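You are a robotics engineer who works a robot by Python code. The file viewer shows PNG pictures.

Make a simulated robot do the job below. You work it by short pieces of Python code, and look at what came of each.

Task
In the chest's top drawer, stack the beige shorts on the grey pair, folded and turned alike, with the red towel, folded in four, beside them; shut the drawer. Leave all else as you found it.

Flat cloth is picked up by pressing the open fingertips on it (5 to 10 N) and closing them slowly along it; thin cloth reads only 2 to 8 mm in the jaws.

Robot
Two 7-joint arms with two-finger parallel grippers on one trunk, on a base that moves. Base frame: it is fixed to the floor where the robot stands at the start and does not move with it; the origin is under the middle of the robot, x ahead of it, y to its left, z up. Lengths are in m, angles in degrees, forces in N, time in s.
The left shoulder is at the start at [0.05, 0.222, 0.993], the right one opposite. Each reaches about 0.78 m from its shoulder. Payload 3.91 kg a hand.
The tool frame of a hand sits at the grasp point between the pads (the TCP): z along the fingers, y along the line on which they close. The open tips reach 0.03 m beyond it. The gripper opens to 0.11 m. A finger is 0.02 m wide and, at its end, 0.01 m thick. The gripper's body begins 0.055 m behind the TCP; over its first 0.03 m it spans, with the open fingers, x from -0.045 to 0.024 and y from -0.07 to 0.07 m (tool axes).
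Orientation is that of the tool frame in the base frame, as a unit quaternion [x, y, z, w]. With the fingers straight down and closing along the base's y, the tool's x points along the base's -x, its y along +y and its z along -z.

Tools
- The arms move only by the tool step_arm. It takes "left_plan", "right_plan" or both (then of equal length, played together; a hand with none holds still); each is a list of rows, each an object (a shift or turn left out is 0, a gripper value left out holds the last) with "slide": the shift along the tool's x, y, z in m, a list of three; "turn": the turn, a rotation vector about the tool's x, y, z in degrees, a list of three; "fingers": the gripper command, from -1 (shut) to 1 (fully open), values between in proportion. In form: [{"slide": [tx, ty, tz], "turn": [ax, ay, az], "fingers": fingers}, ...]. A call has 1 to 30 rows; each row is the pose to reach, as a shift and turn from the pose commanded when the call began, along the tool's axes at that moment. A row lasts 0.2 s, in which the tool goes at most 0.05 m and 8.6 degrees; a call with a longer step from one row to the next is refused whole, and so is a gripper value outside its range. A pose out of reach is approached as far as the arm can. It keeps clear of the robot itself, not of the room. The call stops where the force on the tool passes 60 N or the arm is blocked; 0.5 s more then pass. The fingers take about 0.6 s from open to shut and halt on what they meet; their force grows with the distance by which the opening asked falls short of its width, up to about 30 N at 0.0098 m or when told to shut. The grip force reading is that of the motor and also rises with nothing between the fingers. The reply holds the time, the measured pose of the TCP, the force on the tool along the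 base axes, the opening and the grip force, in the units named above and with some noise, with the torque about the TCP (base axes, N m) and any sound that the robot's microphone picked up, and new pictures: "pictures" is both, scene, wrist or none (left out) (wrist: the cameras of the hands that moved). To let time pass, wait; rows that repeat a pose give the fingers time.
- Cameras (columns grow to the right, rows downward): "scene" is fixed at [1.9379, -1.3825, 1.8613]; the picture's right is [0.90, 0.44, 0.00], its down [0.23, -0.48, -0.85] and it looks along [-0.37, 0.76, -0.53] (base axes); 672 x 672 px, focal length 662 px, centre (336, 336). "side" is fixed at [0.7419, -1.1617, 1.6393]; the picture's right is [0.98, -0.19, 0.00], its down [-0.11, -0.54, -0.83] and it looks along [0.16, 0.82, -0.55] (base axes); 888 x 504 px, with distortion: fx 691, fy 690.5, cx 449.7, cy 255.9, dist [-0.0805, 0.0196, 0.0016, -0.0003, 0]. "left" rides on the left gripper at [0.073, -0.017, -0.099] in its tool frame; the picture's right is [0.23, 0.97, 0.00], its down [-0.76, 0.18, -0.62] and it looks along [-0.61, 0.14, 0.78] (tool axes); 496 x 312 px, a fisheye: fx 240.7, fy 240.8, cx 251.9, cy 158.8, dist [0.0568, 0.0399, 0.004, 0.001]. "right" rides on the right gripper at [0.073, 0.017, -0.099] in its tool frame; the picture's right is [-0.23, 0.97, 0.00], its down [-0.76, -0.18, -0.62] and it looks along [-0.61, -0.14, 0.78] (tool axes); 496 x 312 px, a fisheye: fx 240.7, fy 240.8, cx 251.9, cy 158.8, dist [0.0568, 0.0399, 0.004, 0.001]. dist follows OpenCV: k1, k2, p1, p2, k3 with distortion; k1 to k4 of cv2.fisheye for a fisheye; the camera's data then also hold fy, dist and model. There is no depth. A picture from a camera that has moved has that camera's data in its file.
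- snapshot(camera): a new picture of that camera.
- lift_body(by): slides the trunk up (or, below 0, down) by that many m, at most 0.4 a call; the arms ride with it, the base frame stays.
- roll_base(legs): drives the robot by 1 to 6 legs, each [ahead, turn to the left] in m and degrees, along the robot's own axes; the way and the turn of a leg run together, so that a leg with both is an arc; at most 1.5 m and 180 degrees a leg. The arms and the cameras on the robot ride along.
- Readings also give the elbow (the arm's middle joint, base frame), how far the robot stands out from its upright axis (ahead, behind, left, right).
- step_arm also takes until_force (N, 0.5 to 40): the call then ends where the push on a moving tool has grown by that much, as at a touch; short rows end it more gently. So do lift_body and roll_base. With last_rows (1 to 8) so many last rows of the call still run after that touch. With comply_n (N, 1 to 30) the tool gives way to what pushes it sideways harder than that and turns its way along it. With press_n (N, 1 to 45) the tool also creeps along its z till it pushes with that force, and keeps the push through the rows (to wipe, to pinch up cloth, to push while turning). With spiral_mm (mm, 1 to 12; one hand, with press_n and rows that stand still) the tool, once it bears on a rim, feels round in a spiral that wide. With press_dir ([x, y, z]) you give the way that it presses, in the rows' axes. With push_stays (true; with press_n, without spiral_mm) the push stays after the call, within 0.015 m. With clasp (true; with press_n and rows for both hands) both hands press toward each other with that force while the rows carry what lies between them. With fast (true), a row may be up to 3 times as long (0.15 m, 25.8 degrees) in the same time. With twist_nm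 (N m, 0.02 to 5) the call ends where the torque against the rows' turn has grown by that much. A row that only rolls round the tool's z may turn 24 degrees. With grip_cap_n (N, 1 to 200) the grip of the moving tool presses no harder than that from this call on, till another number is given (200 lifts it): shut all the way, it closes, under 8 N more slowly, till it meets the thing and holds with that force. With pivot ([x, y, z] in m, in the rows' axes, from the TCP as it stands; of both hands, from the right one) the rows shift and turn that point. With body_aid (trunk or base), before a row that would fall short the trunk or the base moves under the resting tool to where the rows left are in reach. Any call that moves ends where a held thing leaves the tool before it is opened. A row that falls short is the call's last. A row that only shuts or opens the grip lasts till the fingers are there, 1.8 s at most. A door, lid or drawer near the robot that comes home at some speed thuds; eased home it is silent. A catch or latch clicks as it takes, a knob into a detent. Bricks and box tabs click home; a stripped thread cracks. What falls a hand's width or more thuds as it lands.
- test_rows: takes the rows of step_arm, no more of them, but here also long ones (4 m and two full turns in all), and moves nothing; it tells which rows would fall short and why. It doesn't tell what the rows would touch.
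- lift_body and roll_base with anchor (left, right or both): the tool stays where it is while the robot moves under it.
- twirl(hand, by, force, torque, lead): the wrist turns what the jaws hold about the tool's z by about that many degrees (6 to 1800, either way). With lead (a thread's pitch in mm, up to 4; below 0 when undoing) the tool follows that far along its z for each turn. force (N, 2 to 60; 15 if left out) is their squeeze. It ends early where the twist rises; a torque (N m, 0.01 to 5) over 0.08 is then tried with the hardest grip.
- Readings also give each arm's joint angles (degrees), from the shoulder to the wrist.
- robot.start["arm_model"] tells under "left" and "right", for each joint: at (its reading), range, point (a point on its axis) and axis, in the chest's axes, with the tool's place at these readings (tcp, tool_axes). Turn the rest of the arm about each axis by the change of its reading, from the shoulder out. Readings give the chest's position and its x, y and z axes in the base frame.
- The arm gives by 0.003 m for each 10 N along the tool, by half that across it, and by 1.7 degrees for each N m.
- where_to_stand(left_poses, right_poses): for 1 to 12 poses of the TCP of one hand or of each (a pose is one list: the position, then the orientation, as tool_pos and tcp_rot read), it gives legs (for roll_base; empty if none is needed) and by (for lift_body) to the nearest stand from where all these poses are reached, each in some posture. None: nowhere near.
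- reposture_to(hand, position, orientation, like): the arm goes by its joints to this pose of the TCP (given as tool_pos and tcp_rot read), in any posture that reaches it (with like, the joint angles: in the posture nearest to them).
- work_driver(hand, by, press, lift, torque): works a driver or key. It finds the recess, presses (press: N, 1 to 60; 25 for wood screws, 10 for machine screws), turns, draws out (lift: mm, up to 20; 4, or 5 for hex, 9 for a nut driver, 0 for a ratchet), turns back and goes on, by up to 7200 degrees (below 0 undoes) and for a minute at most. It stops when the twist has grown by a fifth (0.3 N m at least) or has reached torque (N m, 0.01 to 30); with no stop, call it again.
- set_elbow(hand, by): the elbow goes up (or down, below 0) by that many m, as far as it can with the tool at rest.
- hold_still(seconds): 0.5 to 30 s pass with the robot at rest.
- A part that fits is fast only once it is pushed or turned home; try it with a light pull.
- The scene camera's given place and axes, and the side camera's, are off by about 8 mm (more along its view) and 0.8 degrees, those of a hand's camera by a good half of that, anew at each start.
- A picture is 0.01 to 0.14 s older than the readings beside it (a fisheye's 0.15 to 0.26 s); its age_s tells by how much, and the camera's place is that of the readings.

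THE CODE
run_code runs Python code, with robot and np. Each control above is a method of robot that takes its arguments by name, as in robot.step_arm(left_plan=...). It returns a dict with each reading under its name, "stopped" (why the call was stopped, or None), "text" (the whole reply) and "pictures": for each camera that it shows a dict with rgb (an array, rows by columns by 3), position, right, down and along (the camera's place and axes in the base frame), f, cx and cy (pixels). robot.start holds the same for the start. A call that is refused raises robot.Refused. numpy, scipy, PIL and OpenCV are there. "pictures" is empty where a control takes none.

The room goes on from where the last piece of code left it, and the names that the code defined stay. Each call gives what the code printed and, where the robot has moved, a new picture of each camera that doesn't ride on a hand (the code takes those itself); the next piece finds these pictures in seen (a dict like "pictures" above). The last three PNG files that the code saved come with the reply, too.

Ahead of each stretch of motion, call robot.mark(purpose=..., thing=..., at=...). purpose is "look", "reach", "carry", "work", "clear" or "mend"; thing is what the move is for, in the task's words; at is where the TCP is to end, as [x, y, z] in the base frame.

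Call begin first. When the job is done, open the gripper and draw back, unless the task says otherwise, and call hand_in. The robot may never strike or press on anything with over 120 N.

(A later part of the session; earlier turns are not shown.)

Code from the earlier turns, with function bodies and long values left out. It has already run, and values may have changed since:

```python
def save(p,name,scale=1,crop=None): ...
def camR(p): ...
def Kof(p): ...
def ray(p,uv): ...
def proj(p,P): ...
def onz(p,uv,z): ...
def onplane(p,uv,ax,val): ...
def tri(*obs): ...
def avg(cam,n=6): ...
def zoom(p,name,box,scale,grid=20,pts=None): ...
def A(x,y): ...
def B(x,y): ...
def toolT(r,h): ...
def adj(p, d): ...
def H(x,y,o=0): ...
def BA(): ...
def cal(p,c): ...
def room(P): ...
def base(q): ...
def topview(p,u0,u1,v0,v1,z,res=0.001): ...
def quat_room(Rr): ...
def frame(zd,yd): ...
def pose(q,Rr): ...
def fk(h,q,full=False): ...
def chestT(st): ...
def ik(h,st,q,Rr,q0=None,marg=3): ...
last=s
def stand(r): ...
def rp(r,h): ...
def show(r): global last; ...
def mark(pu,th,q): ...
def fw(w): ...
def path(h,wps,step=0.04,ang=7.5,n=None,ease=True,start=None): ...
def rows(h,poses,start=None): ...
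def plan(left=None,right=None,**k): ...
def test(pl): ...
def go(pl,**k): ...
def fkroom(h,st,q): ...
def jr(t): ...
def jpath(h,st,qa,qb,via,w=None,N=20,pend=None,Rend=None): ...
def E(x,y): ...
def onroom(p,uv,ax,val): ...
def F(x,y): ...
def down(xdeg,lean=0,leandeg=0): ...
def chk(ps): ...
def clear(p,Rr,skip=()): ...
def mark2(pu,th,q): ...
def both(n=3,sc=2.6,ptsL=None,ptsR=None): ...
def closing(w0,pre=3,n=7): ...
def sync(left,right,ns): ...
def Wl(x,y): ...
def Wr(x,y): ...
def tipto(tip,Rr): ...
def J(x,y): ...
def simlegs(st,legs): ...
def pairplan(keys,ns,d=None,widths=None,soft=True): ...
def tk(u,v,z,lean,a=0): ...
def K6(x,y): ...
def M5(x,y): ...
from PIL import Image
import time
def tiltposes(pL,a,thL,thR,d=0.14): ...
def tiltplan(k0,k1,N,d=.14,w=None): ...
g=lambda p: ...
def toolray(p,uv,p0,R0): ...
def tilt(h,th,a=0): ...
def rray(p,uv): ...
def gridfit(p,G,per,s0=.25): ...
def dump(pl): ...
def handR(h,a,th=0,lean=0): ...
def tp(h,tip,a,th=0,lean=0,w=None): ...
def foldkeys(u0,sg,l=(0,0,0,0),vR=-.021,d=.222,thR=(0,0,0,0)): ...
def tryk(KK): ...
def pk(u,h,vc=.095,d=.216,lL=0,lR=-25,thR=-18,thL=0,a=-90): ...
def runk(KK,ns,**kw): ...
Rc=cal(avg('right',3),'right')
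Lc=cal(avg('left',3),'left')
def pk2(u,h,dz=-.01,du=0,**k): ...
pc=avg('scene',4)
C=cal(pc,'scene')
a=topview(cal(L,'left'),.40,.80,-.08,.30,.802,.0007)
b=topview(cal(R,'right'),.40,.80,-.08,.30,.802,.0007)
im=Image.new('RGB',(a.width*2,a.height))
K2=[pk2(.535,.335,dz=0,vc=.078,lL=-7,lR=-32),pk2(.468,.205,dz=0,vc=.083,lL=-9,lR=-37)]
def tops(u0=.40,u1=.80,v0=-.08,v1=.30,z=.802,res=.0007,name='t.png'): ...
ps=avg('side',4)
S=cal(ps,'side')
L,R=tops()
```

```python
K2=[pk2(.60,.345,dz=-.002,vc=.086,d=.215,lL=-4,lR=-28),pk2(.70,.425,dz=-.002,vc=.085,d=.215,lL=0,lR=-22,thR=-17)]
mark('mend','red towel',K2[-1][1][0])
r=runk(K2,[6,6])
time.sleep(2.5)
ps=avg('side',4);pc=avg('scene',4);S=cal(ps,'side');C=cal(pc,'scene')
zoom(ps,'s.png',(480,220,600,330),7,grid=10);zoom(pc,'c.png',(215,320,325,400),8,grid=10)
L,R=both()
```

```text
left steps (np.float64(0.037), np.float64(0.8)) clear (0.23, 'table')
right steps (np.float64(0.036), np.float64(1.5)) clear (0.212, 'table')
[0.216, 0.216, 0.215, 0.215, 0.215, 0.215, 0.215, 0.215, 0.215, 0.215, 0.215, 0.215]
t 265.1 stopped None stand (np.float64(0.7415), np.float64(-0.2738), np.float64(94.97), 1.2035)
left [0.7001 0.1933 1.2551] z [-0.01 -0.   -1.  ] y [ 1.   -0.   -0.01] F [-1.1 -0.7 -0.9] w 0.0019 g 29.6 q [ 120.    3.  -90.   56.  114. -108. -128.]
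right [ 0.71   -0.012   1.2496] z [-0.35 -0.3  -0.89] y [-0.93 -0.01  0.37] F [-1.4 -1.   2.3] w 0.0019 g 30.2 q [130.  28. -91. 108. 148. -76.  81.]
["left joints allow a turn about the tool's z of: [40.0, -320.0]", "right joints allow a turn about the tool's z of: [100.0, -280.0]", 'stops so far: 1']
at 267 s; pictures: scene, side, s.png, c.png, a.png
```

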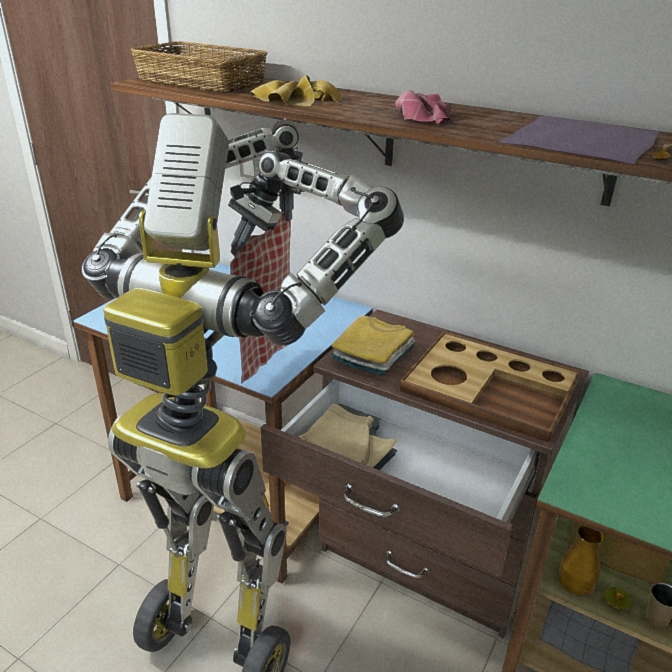

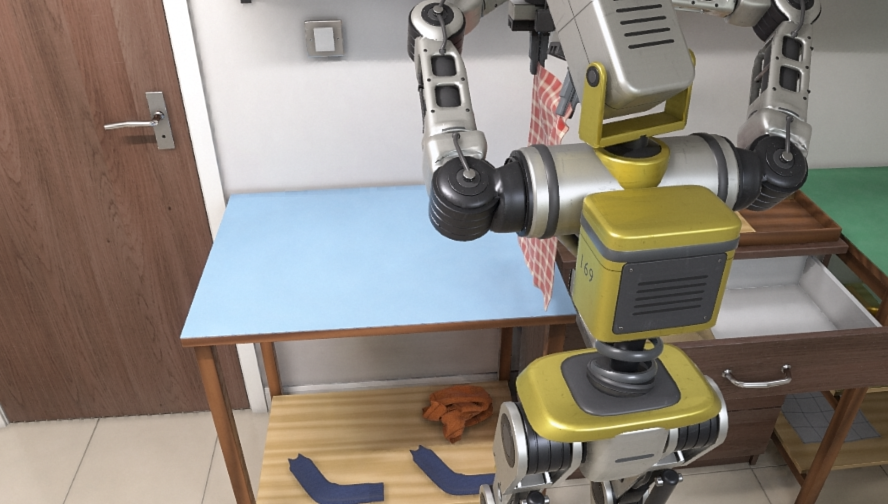

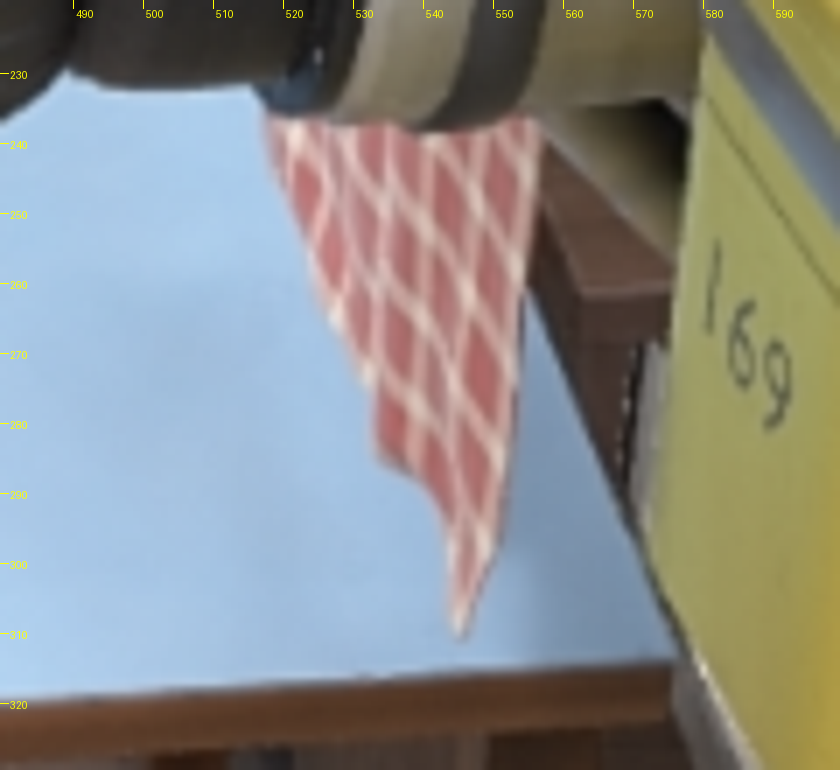

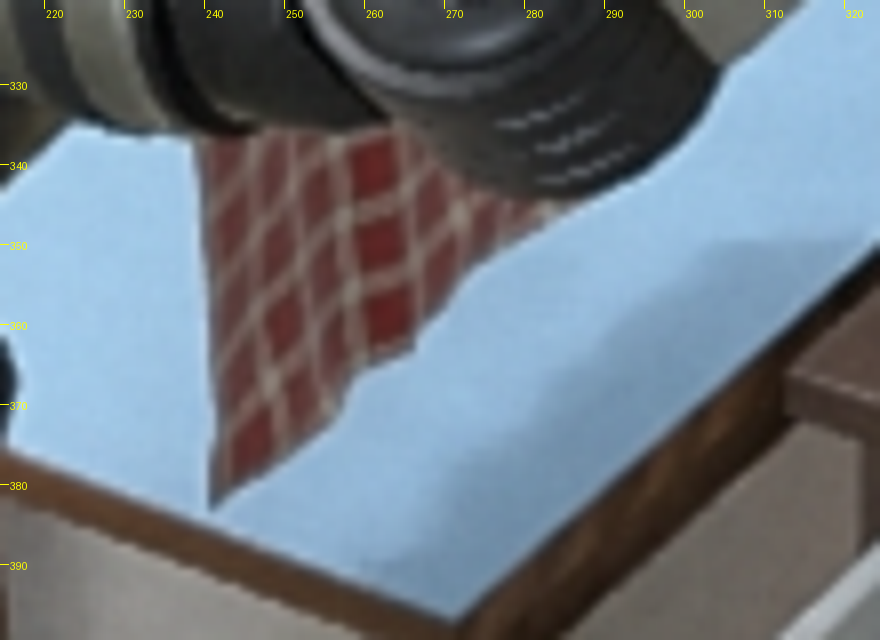

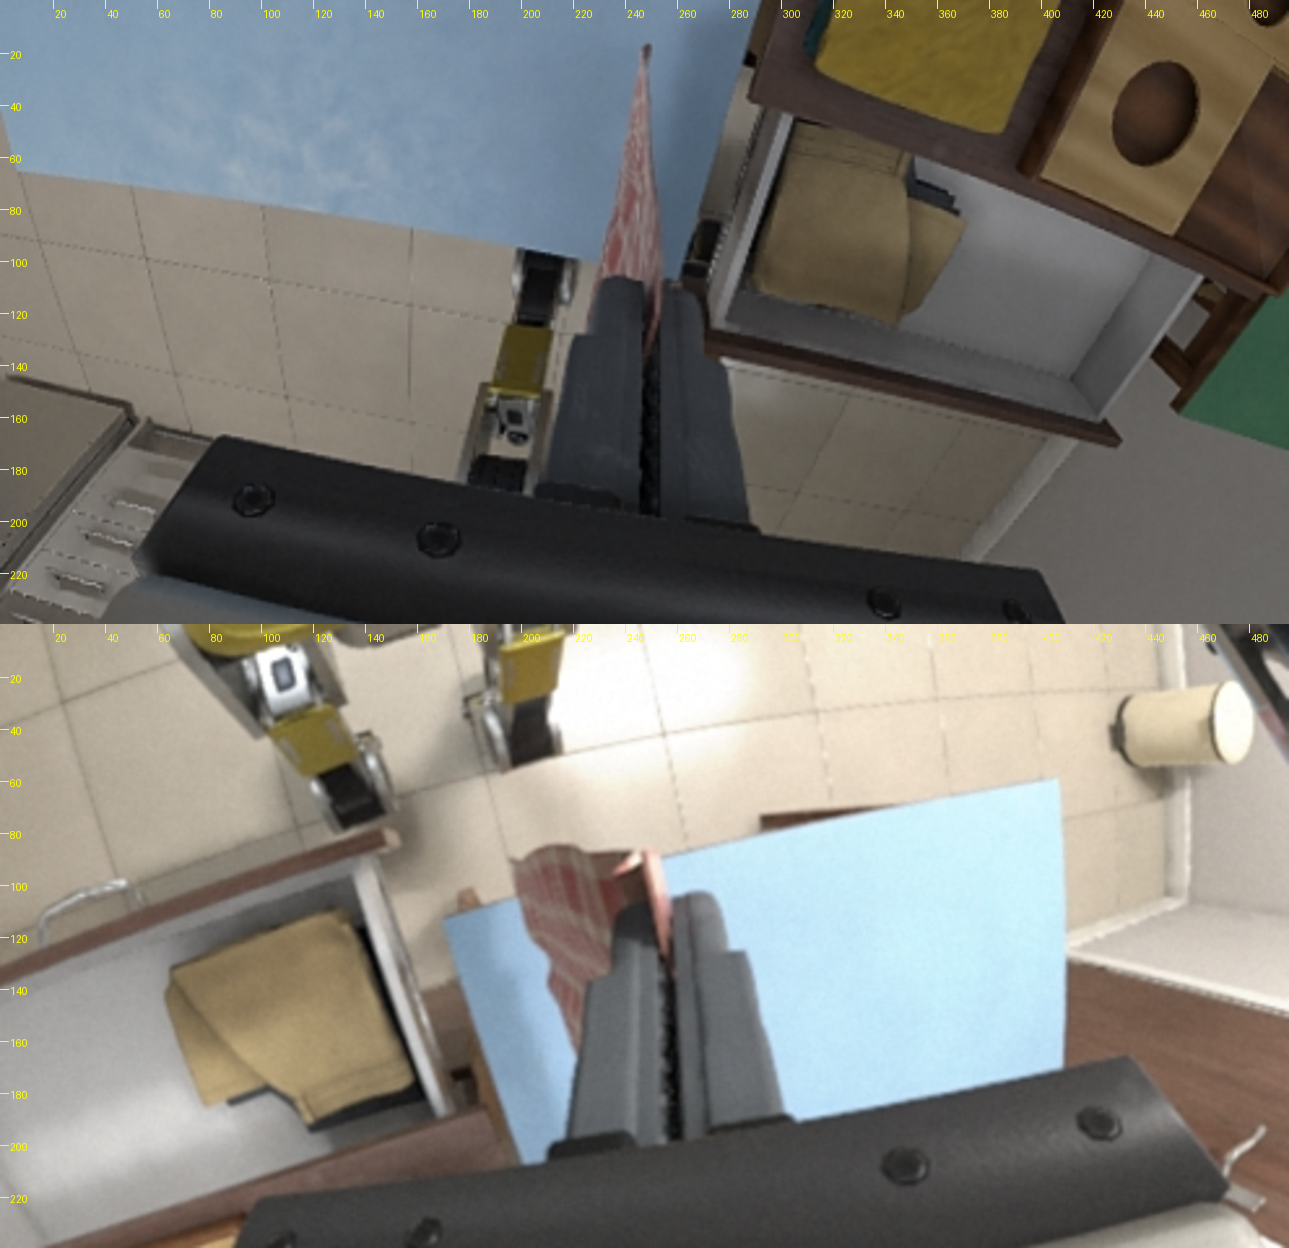

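```python
Y,e=tri((S,(545,311)),(C,(241,383)));print(room(Y).round(3),e)
K2=[pk2(.677,.385,dz=-.007,vc=.085,lR=-24),pk2(.579,.293,dz=-.007,vc=.085,lL=-4,lR=-29),pk2(.480,.203,dz=-.007,vc=.085,lL=-9,lR=-35)]
mark('work','red towel',K2[-1][1][0])
r=runk(K2,[3,6,6])
ps=avg('side',4);S=cal(ps,'side')
zoom(ps,'s.png',(400,210,600,350),5.5)
L,R=tops()
```

```text
[ 0.698 -0.035  0.838] [0.0004, 0.0004]
left steps (np.float64(0.024), np.float64(0.8)) clear (0.2, 'table')
right steps (np.float64(0.024), np.float64(1.0)) clear (0.176, 'table')
[0.215, 0.216, 0.216, 0.216, 0.216, 0.216, 0.216, 0.216, 0.216, 0.216, 0.216, 0.216, 0.216, 0.216, 0.216]
t 270.6 stopped None stand (np.float64(0.7415), np.float64(-0.2738), np.float64(94.97), 1.2035)
left [0.4861 0.193  1.0316] z [-0.15 -0.   -0.99] y [ 0.99 -0.   -0.15] F [ 0.3  1.  -1.5] w 0.0019 g 29.9 q [ 103.   38. -106.   91.   94.  -89. -134.]
right [ 0.4959 -0.0138  1.0198] z [-0.55 -0.31 -0.78] y [-0.82  0.    0.57] F [ 0.2 -1.   4.3] w 0.0019 g 30.2 q [ 102.   -8. -108.   91.  125.  -35.   80.]
["left joints allow a turn about the tool's z of: [30.0, -310.0]", "right joints allow a turn about the tool's z of: [110.0, -260.0]", 'stops so far: 1']
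at 271 s; pictures: scene, side, s.png, a.png, t.png
```

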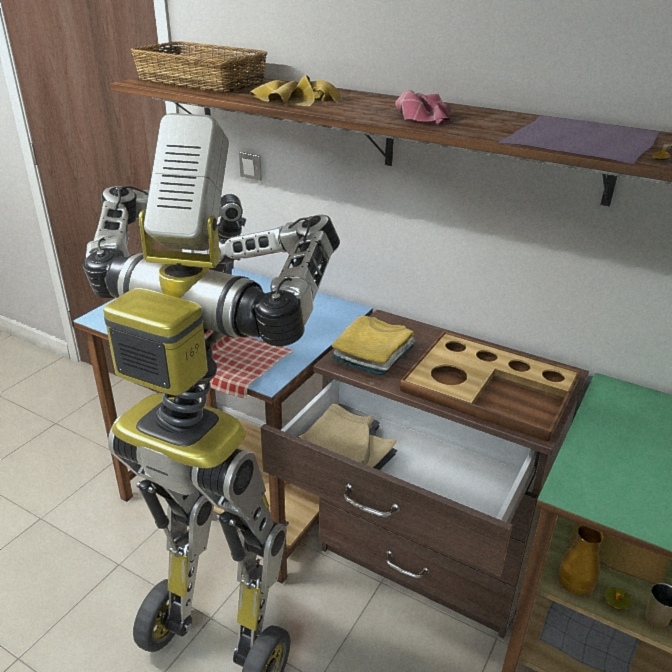

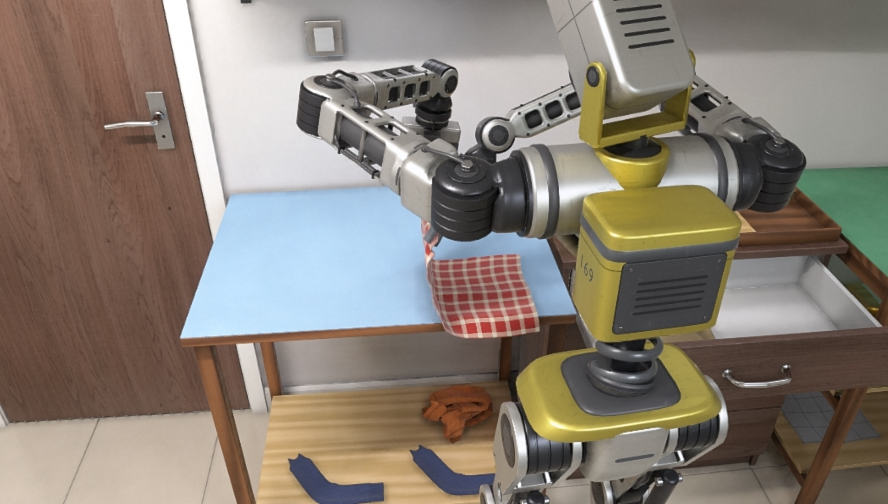

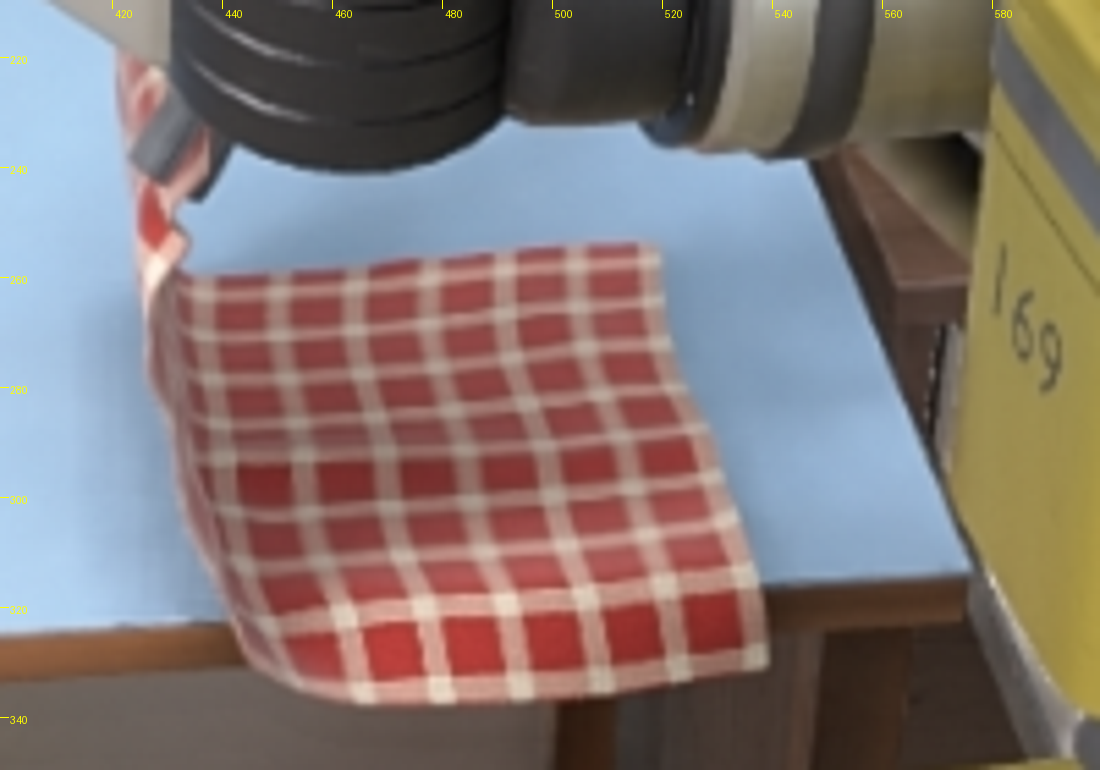

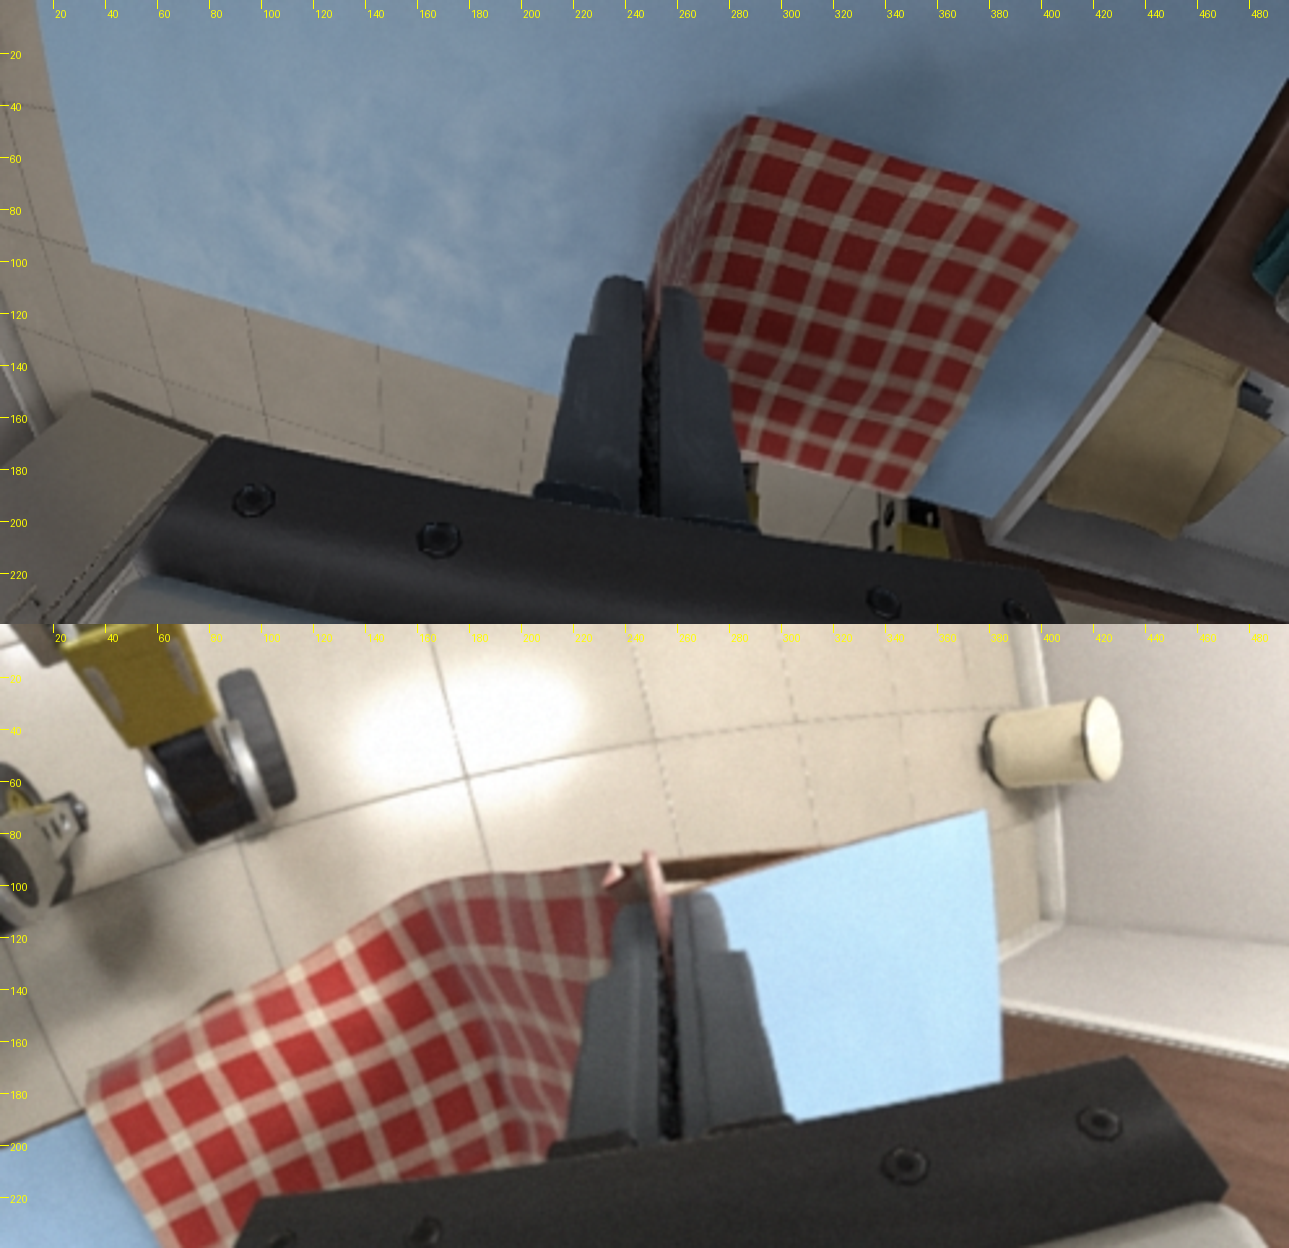

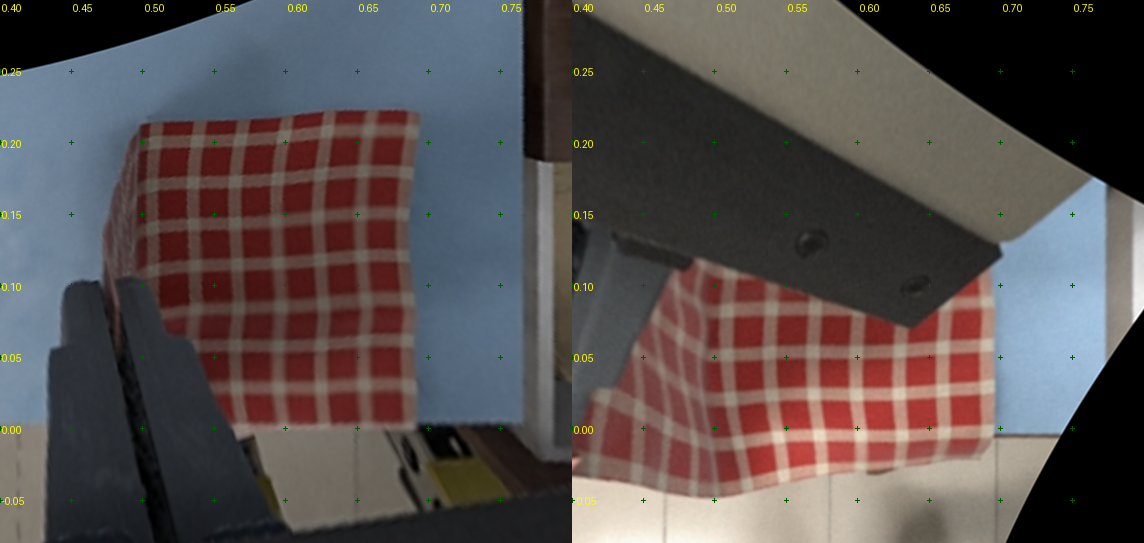

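```python
Y,e=tri((S,(539,331)),(cal(R,'right'),(33,171)));print('near corner',room(Y).round(3),e)
K3=[pk2(.53,.167,dz=-.005,vc=.086,d=.217,lL=-14,lR=-35),pk2(.595,.117,dz=-.003,du=.002,vc=.087,d=.218,lL=-20,lR=-36,thR=-19),pk2(.644,.062,dz=-.002,du=.004,vc=.088,d=.218,lL=-27,lR=-38,thR=-20),pk2(.661,.028,dz=0,du=.005,vc=.088,d=.218,lL=-30,lR=-38,thR=-20)]
mark('work','red towel',K3[-1][1][0])
r=runk(K3,[3,3,3,3])
ps=avg('side',4);S=cal(ps,'side')
zoom(ps,'s.png',(400,210,600,350),5.5)
L,R=tops()
```

```text
near corner [ 0.695 -0.02   0.777] [0.0009, 0.0009]
left steps (np.float64(0.03), np.float64(2.3)) clear (0.012, 'table')
right steps (np.float64(0.029), np.float64(0.7)) clear (0.013, 'table')
[0.216, 0.217, 0.217, 0.217, 0.218, 0.218, 0.218, 0.218, 0.218, 0.218, 0.218, 0.218]
t 274.3 stopped None stand (np.float64(0.7415), np.float64(-0.2738), np.float64(94.97), 1.2032)
left [0.6753 0.1969 0.8531] z [-0.5   0.   -0.86] y [ 0.86 -0.   -0.5 ] F [-0.3  0.8  0.8] w 0.0019 g 29.7 q [  80.  -11. -119.   52.   84.  -89. -118.]
right [ 0.6835 -0.0107  0.8499] z [-0.58 -0.34 -0.74] y [-0.79  0.    0.61] F [1.4 0.6 4.8] w 0.0019 g 29.6 q [  84.   21. -128.  108.  111.  -20.   59.]
["left joints allow a turn about the tool's z of: [50.0, -290.0]", "right joints allow a turn about the tool's z of: [150.0, -230.0]", 'stops so far: 1']
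at 274 s; pictures: scene, side, s.png, a.png, t.png
```

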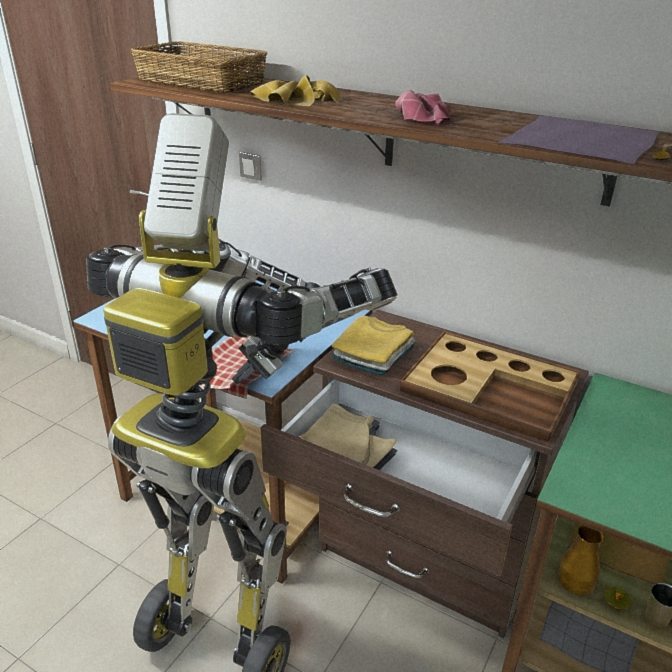

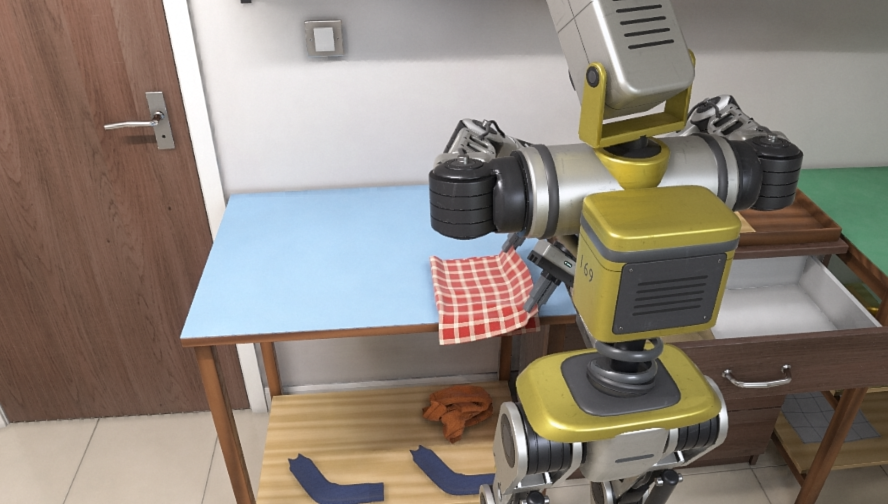

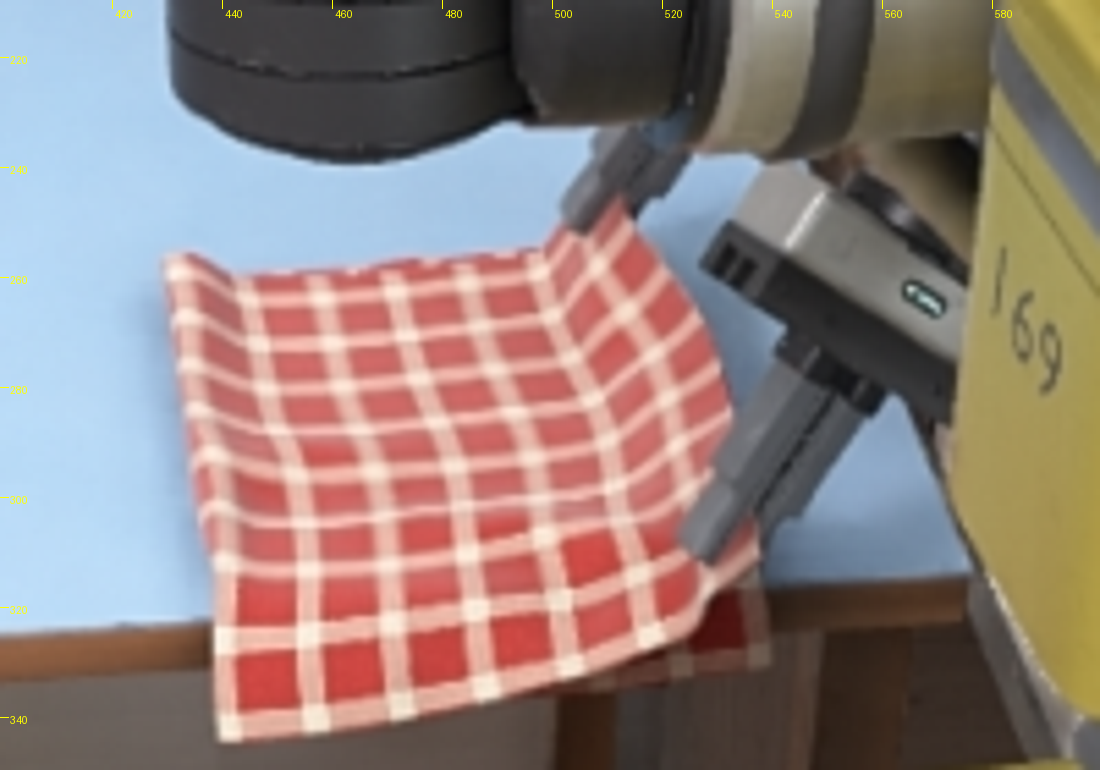

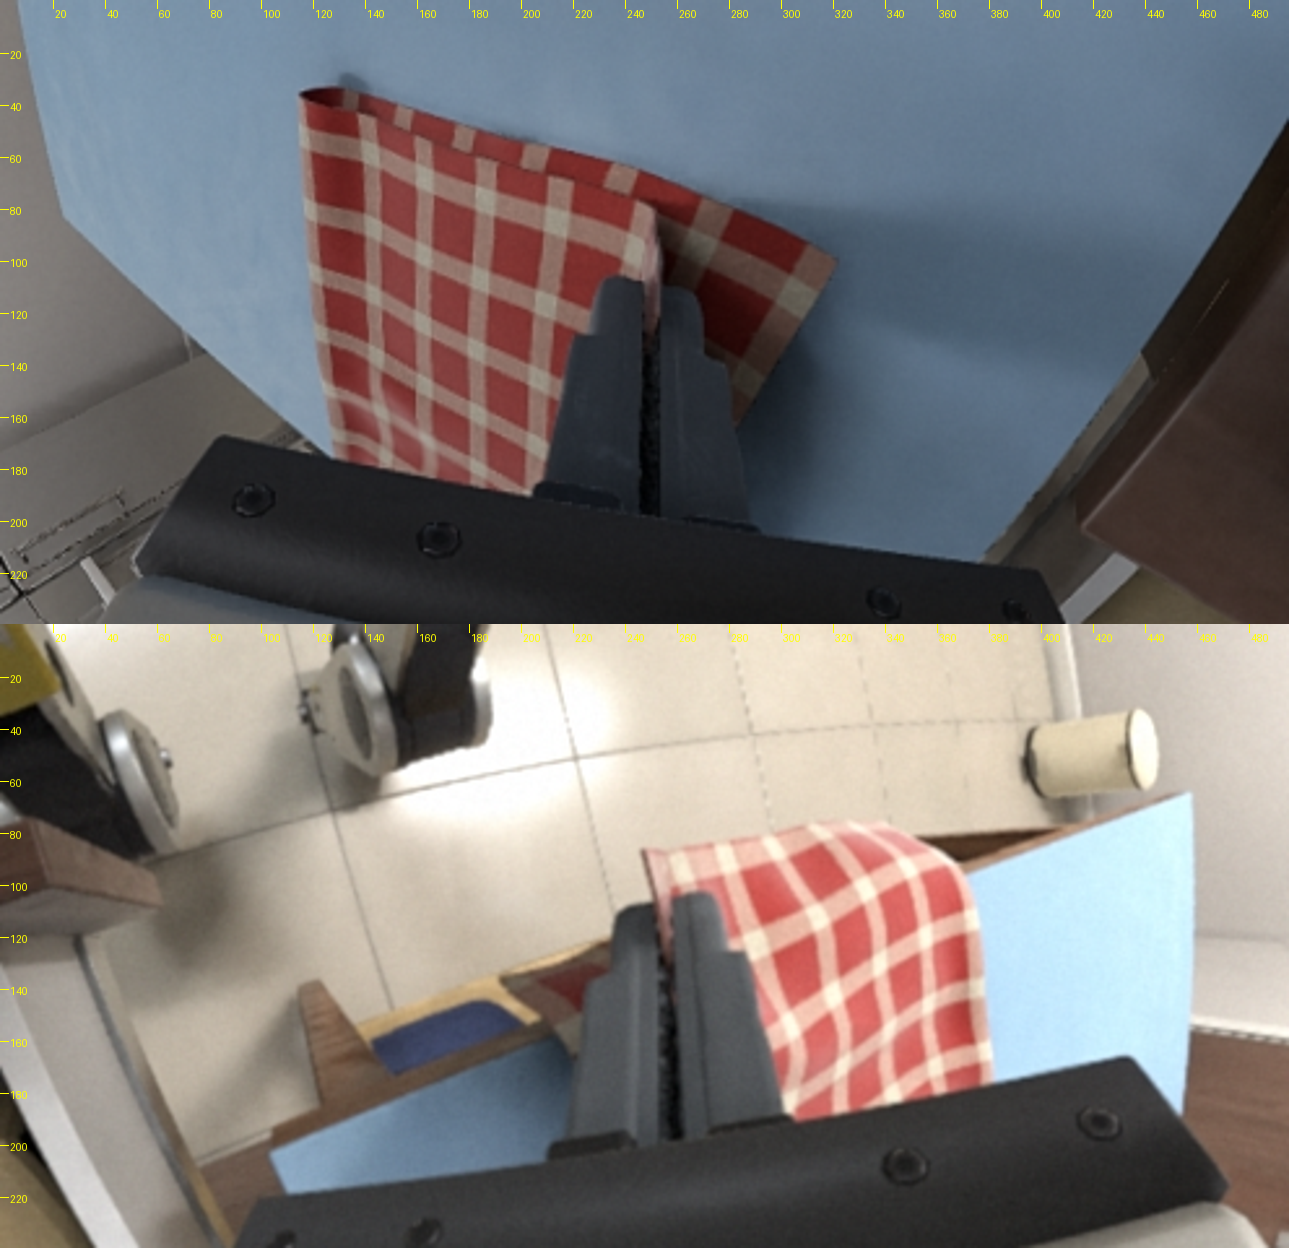

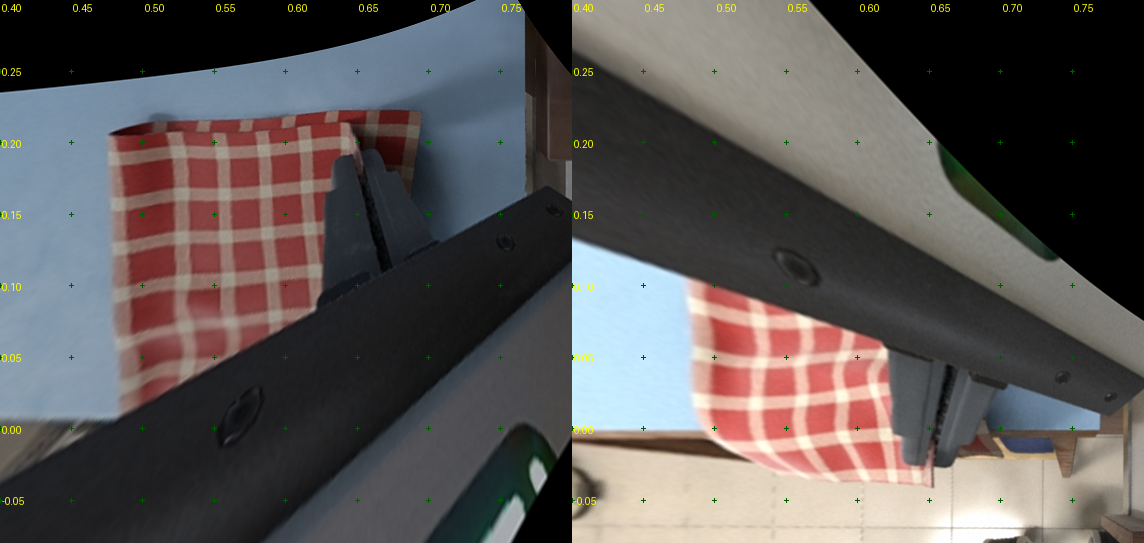

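```python
def pk3(u,h,w,**k):
    l,r_=pk2(u,h,**{**dict(dz=-.002,du=.005,vc=.089,d=.218,lL=-30,lR=-38,thR=-20),**k});return ((l[0],l[1],w),(r_[0],r_[1],w))
K4=[pk3(.666,.015,None),pk3(.670,.018,.018),pk3(.700,.024,.018),pk3(.715,.11,.03,vc=.08,lL=-15,lR=-25,thR=-10)]
mark('clear','red towel',K4[-1][1][0])
r=runk(K4,[2,3,3,4])
ps=avg('side',4);S=cal(ps,'side')
zoom(ps,'s.png',(400,210,600,350),5.5)
L,R=tops()
```

```text
left steps (np.float64(0.032), np.float64(3.8)) clear (0.0, 'table')
right steps (np.float64(0.033), np.float64(4.1)) clear (0.011, 'table')
[0.218, 0.218, 0.218, 0.218, 0.218, 0.218, 0.218, 0.218, 0.217, 0.217, 0.217, 0.218]
t 277.2 stopped None stand (np.float64(0.7415), np.float64(-0.2739), np.float64(94.97), 1.2043)
left [0.7233 0.1894 0.9387] z [-0.26 -0.   -0.96] y [ 0.96  0.   -0.26] F [0.9 0.7 0.6] w 0.0298 g 0.0 q [  90.   -4. -107.   66.   90.  -88. -114.]
right [ 0.7332 -0.0235  0.935 ] z [-0.42 -0.17 -0.89] y [-0.91 -0.    0.43] F [-0.7 -1.2  3.7] w 0.0298 g 0.1 q [ 100.   29. -123.  131.   80.  -37.  103.]
["left joints allow a turn about the tool's z of: [50.0, -280.0]", "right joints allow a turn about the tool's z of: [70.0, -300.0]", 'stops so far: 1']
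at 277 s; pictures: scene, side, s.png, a.png, t.png
```

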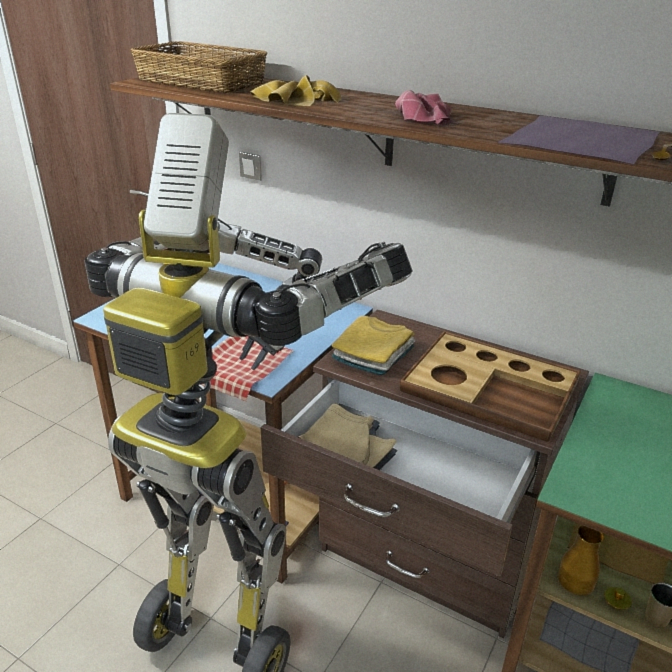

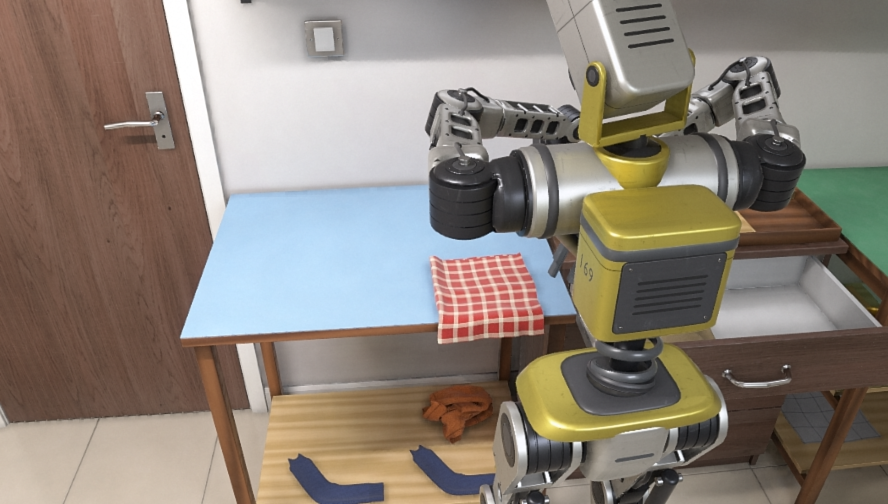

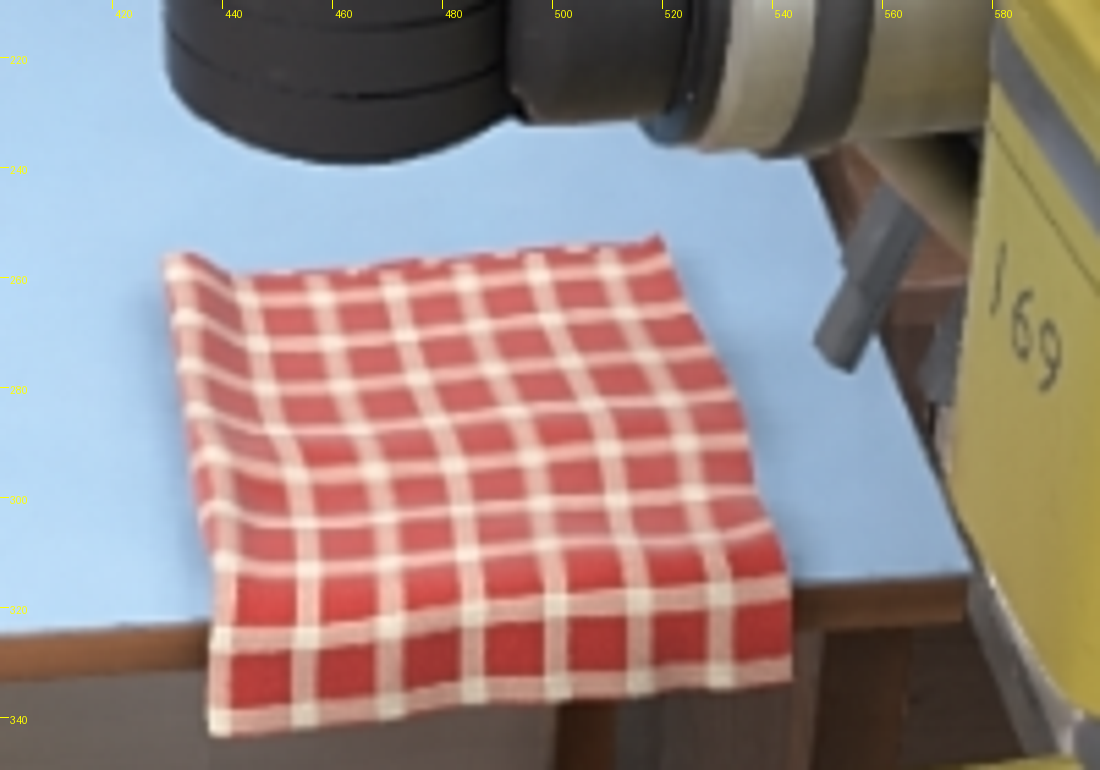

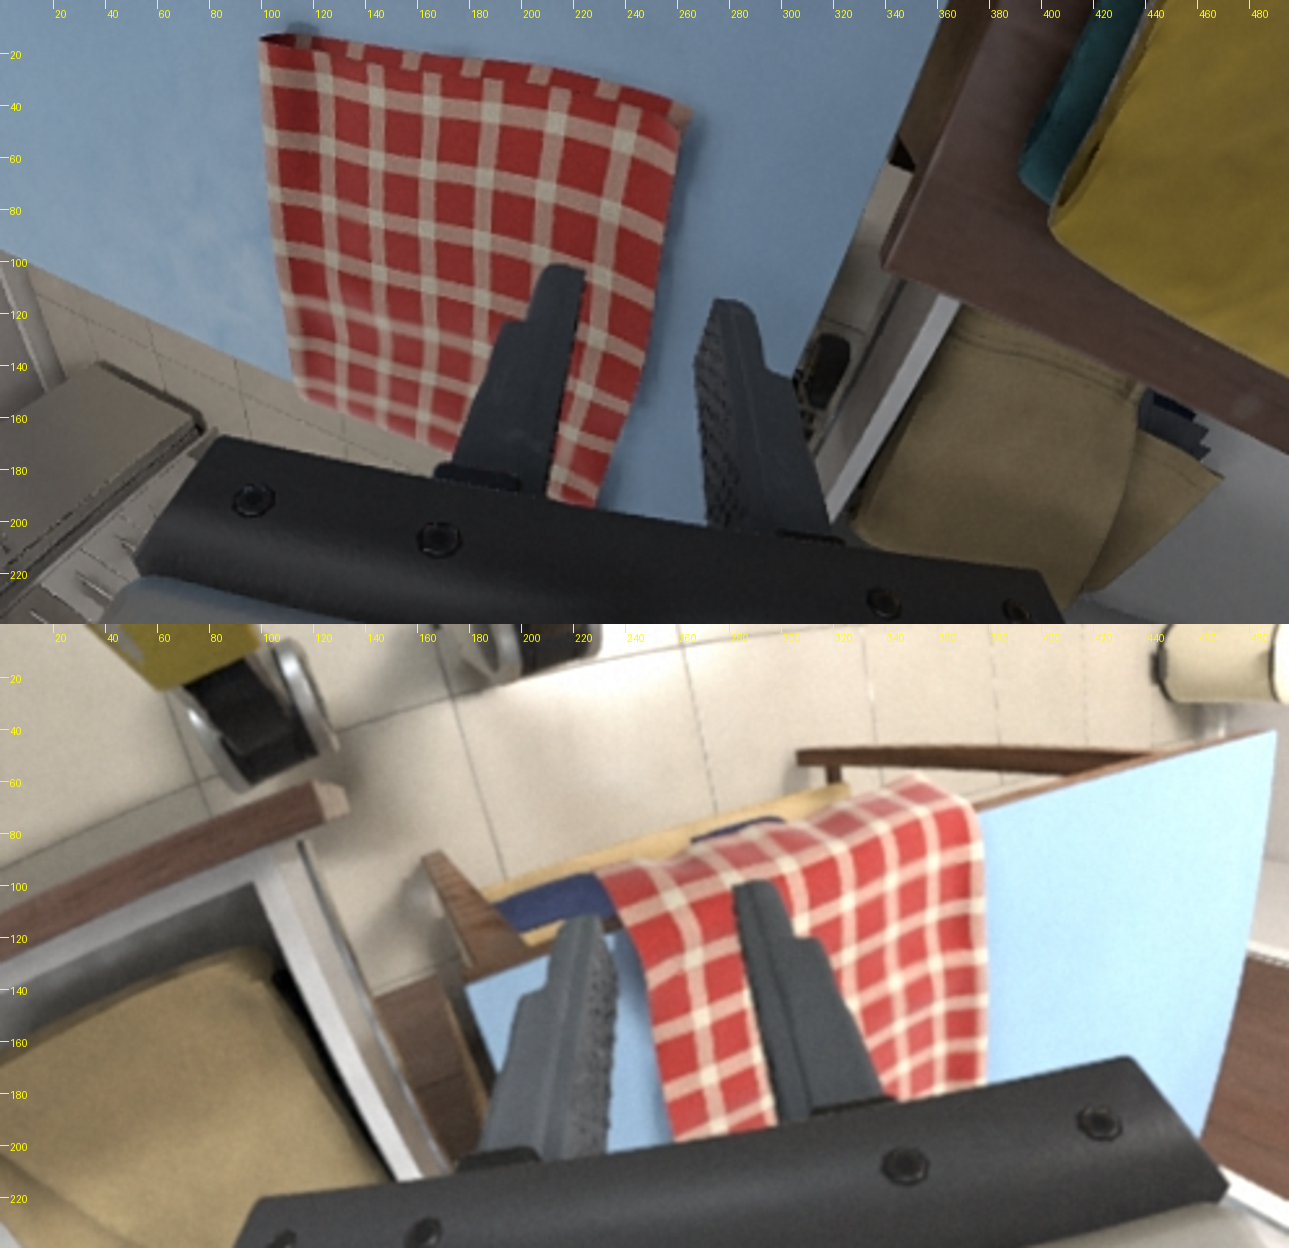

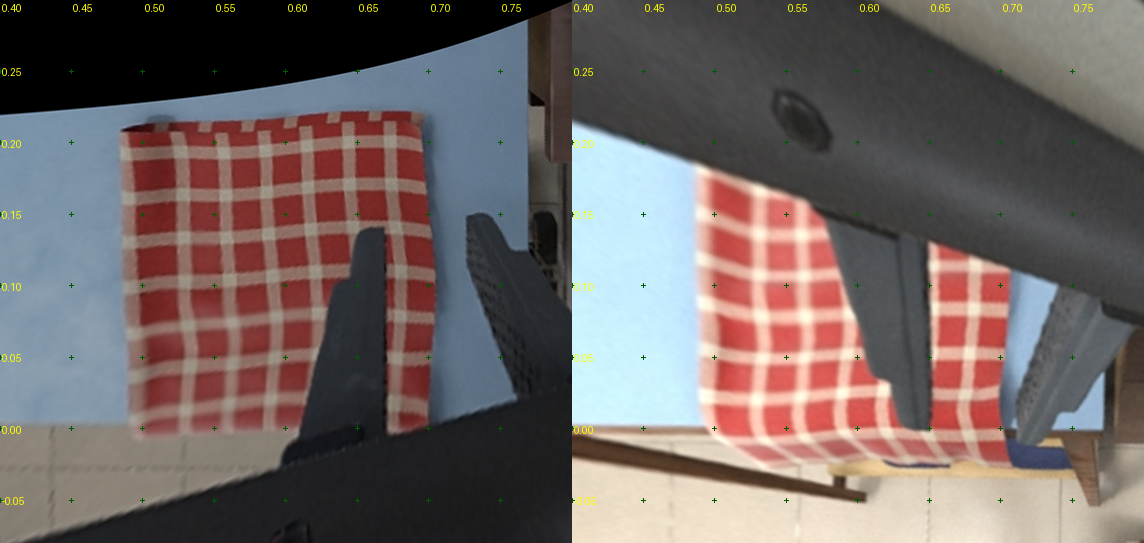

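```python
Rc=cal(R,'right');pc=avg('scene',4);C=cal(pc,'scene')
for nm,a,b in(('fold corner',(438,343.5),(352,58)),('free corner',(543.5,333),(229,96)),('mid',(485.5,337.5),(300,82))):
    Y,e=tri((S,a),(Rc,b));print(nm,room(Y).round(3),e)
st0=stand(last)
def trystand(st,lean=95):
    print('stand',np.round(st,3))
    for h,u in(('left',.512),('right',.675)):
        q=np.array(last[h+'_joint angles']);p0,R0,_=fkroom(h,st,q)
        wps=[tp(h,[u,-.075,.797],0,0,lean),tp(h,[u,-.006,.797],0,0,lean),tp(h,[u,.02,.93],0,0,60),tp(h,[u,.05,1.08],0,0,25)]
        s=(p0,R0)
        for w in wps:
            mx=0;worst=0
            for p,R_,_ in path(h,[w],start=s,ease=False):
                q2,e1,e2=ik(h,st,p,R_,q0=q);mx=max(mx,np.abs(q2-q).max());worst=max(worst,e1,e2);q=q2
            s=w[:2];print('  ',h,q.round(),'maxdq',round(mx),'err',round(worst,1),'elbow',fkroom(h,st,q)[2][3].round(2))
for st in((.765,-.545,95,1.203),(.765,-.545,95,1.12),(.75,-.50,95,1.15)):trystand(st)
```

```text
fold corner [ 0.495 -0.017  0.759] [0.0001, 0.0001]
free corner [ 0.702 -0.019  0.772] [0.0021, 0.0021]
mid [ 0.591 -0.002  0.753] [0.0005, 0.0005]
stand [ 0.765 -0.545 95.     1.203]
   left [ 26.  39. -88.  78. -81. -68.  50.] maxdq 14 err 0.0 elbow [ 0.36 -0.42  0.99]
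   left [ 33.  32. -87.  65. -80. -61.  55.] maxdq 7 err 0.0 elbow [ 0.39 -0.39  0.98]
   left [ 65.  52. -90. 107.   6. -51.  -6.] maxdq 19 err 0.0 elbow [ 0.3  -0.35  1.12]
   left [ 94.  37. -81.  79.  76. -81. -53.] maxdq 19 err 0.0 elbow [ 0.36 -0.28  1.22]
   right [  47.  -20. -144.   46.  -11.  -98.   51.] maxdq 10 err 0.0 elbow [ 0.85 -0.29  1.  ]
   right [  41.  -20. -126.   24.  -29.  -79.   49.] maxdq 17 err 0.0 elbow [ 0.85 -0.32  0.99]
   right [  72.    3. -100.   84.   13.  -83.   11.] maxdq 27 err 0.0 elbow [ 0.95 -0.19  1.11]
   right [ 91.  -4. -73.  56.  59. -92. -30.] maxdq 12 err 0.0 elbow [ 0.92 -0.18  1.21]
stand [ 0.765 -0.545 95.     1.12 ]
   left [ 31.  50. -88. 100. -72. -67.  38.] maxdq 13 err 0.0 elbow [ 0.32 -0.43  0.94]
   left [ 37.  43. -86.  88. -69. -60.  41.] maxdq 6 err 0.0 elbow [ 0.34 -0.39  0.94]
   left [ 74.  55. -86. 114.  21. -57. -15.] maxdq 19 err 0.0 elbow [ 0.29 -0.36  1.07]
   left [101.  33. -76.  72.  79. -90. -57.] maxdq 18 err 0.0 elbow [ 0.37 -0.27  1.17]
   right [  67.  -19. -144.   73.    1. -109.   50.] maxdq 9 err 0.0 elbow [ 0.85 -0.24  1.  ]
   right [  68.  -18. -144.   62.    1.  -96.   50.] maxdq 7 err 0.0 elbow [ 0.86 -0.23  1.  ]
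   right [  99.    0. -115.   91.   37.  -79.   22.] maxdq 12 err 0.0 elbow [ 0.94 -0.18  1.16]
   right [109.  -6. -89.  46.  83. -89. -33.] maxdq 17 err 0.0 elbow [ 0.91 -0.2   1.21]
stand [ 0.75 -0.5  95.    1.15]
   left [ 30.  48. -96.  99. -75. -76.  39.] maxdq 13 err 0.0 elbow [ 0.31 -0.38  0.96]
   left [ 35.  42. -93.  89. -71. -69.  42.] maxdq 5 err 0.0 elbow [ 0.33 -0.35  0.96]
   left [ 68.  57. -88. 122.  11. -61.  -8.] maxdq 19 err 0.0 elbow [ 0.27 -0.32  1.08]
   left [ 97.  39. -76.  89.  78. -91. -47.] maxdq 19 err 0.0 elbow [ 0.33 -0.25  1.18]
   right [  51.   -8. -130.   74.  -26. -112.   37.] maxdq 32 err 10.4 elbow [ 0.89 -0.22  0.96]
   right [  54.   -8. -128.   65.  -24. -101.   39.] maxdq 6 err 0.0 elbow [ 0.89 -0.21  0.97]
   right [ 77.   7. -98. 100.  17. -95.  11.] maxdq 13 err 0.0 elbow [ 0.96 -0.14  1.08]
   right [  94.    1.  -69.   70.   62. -102.  -23.] maxdq 11 err 0.0 elbow [ 0.93 -0.14  1.18]
at 277 s; pictures: none, as the robot has not moved
```

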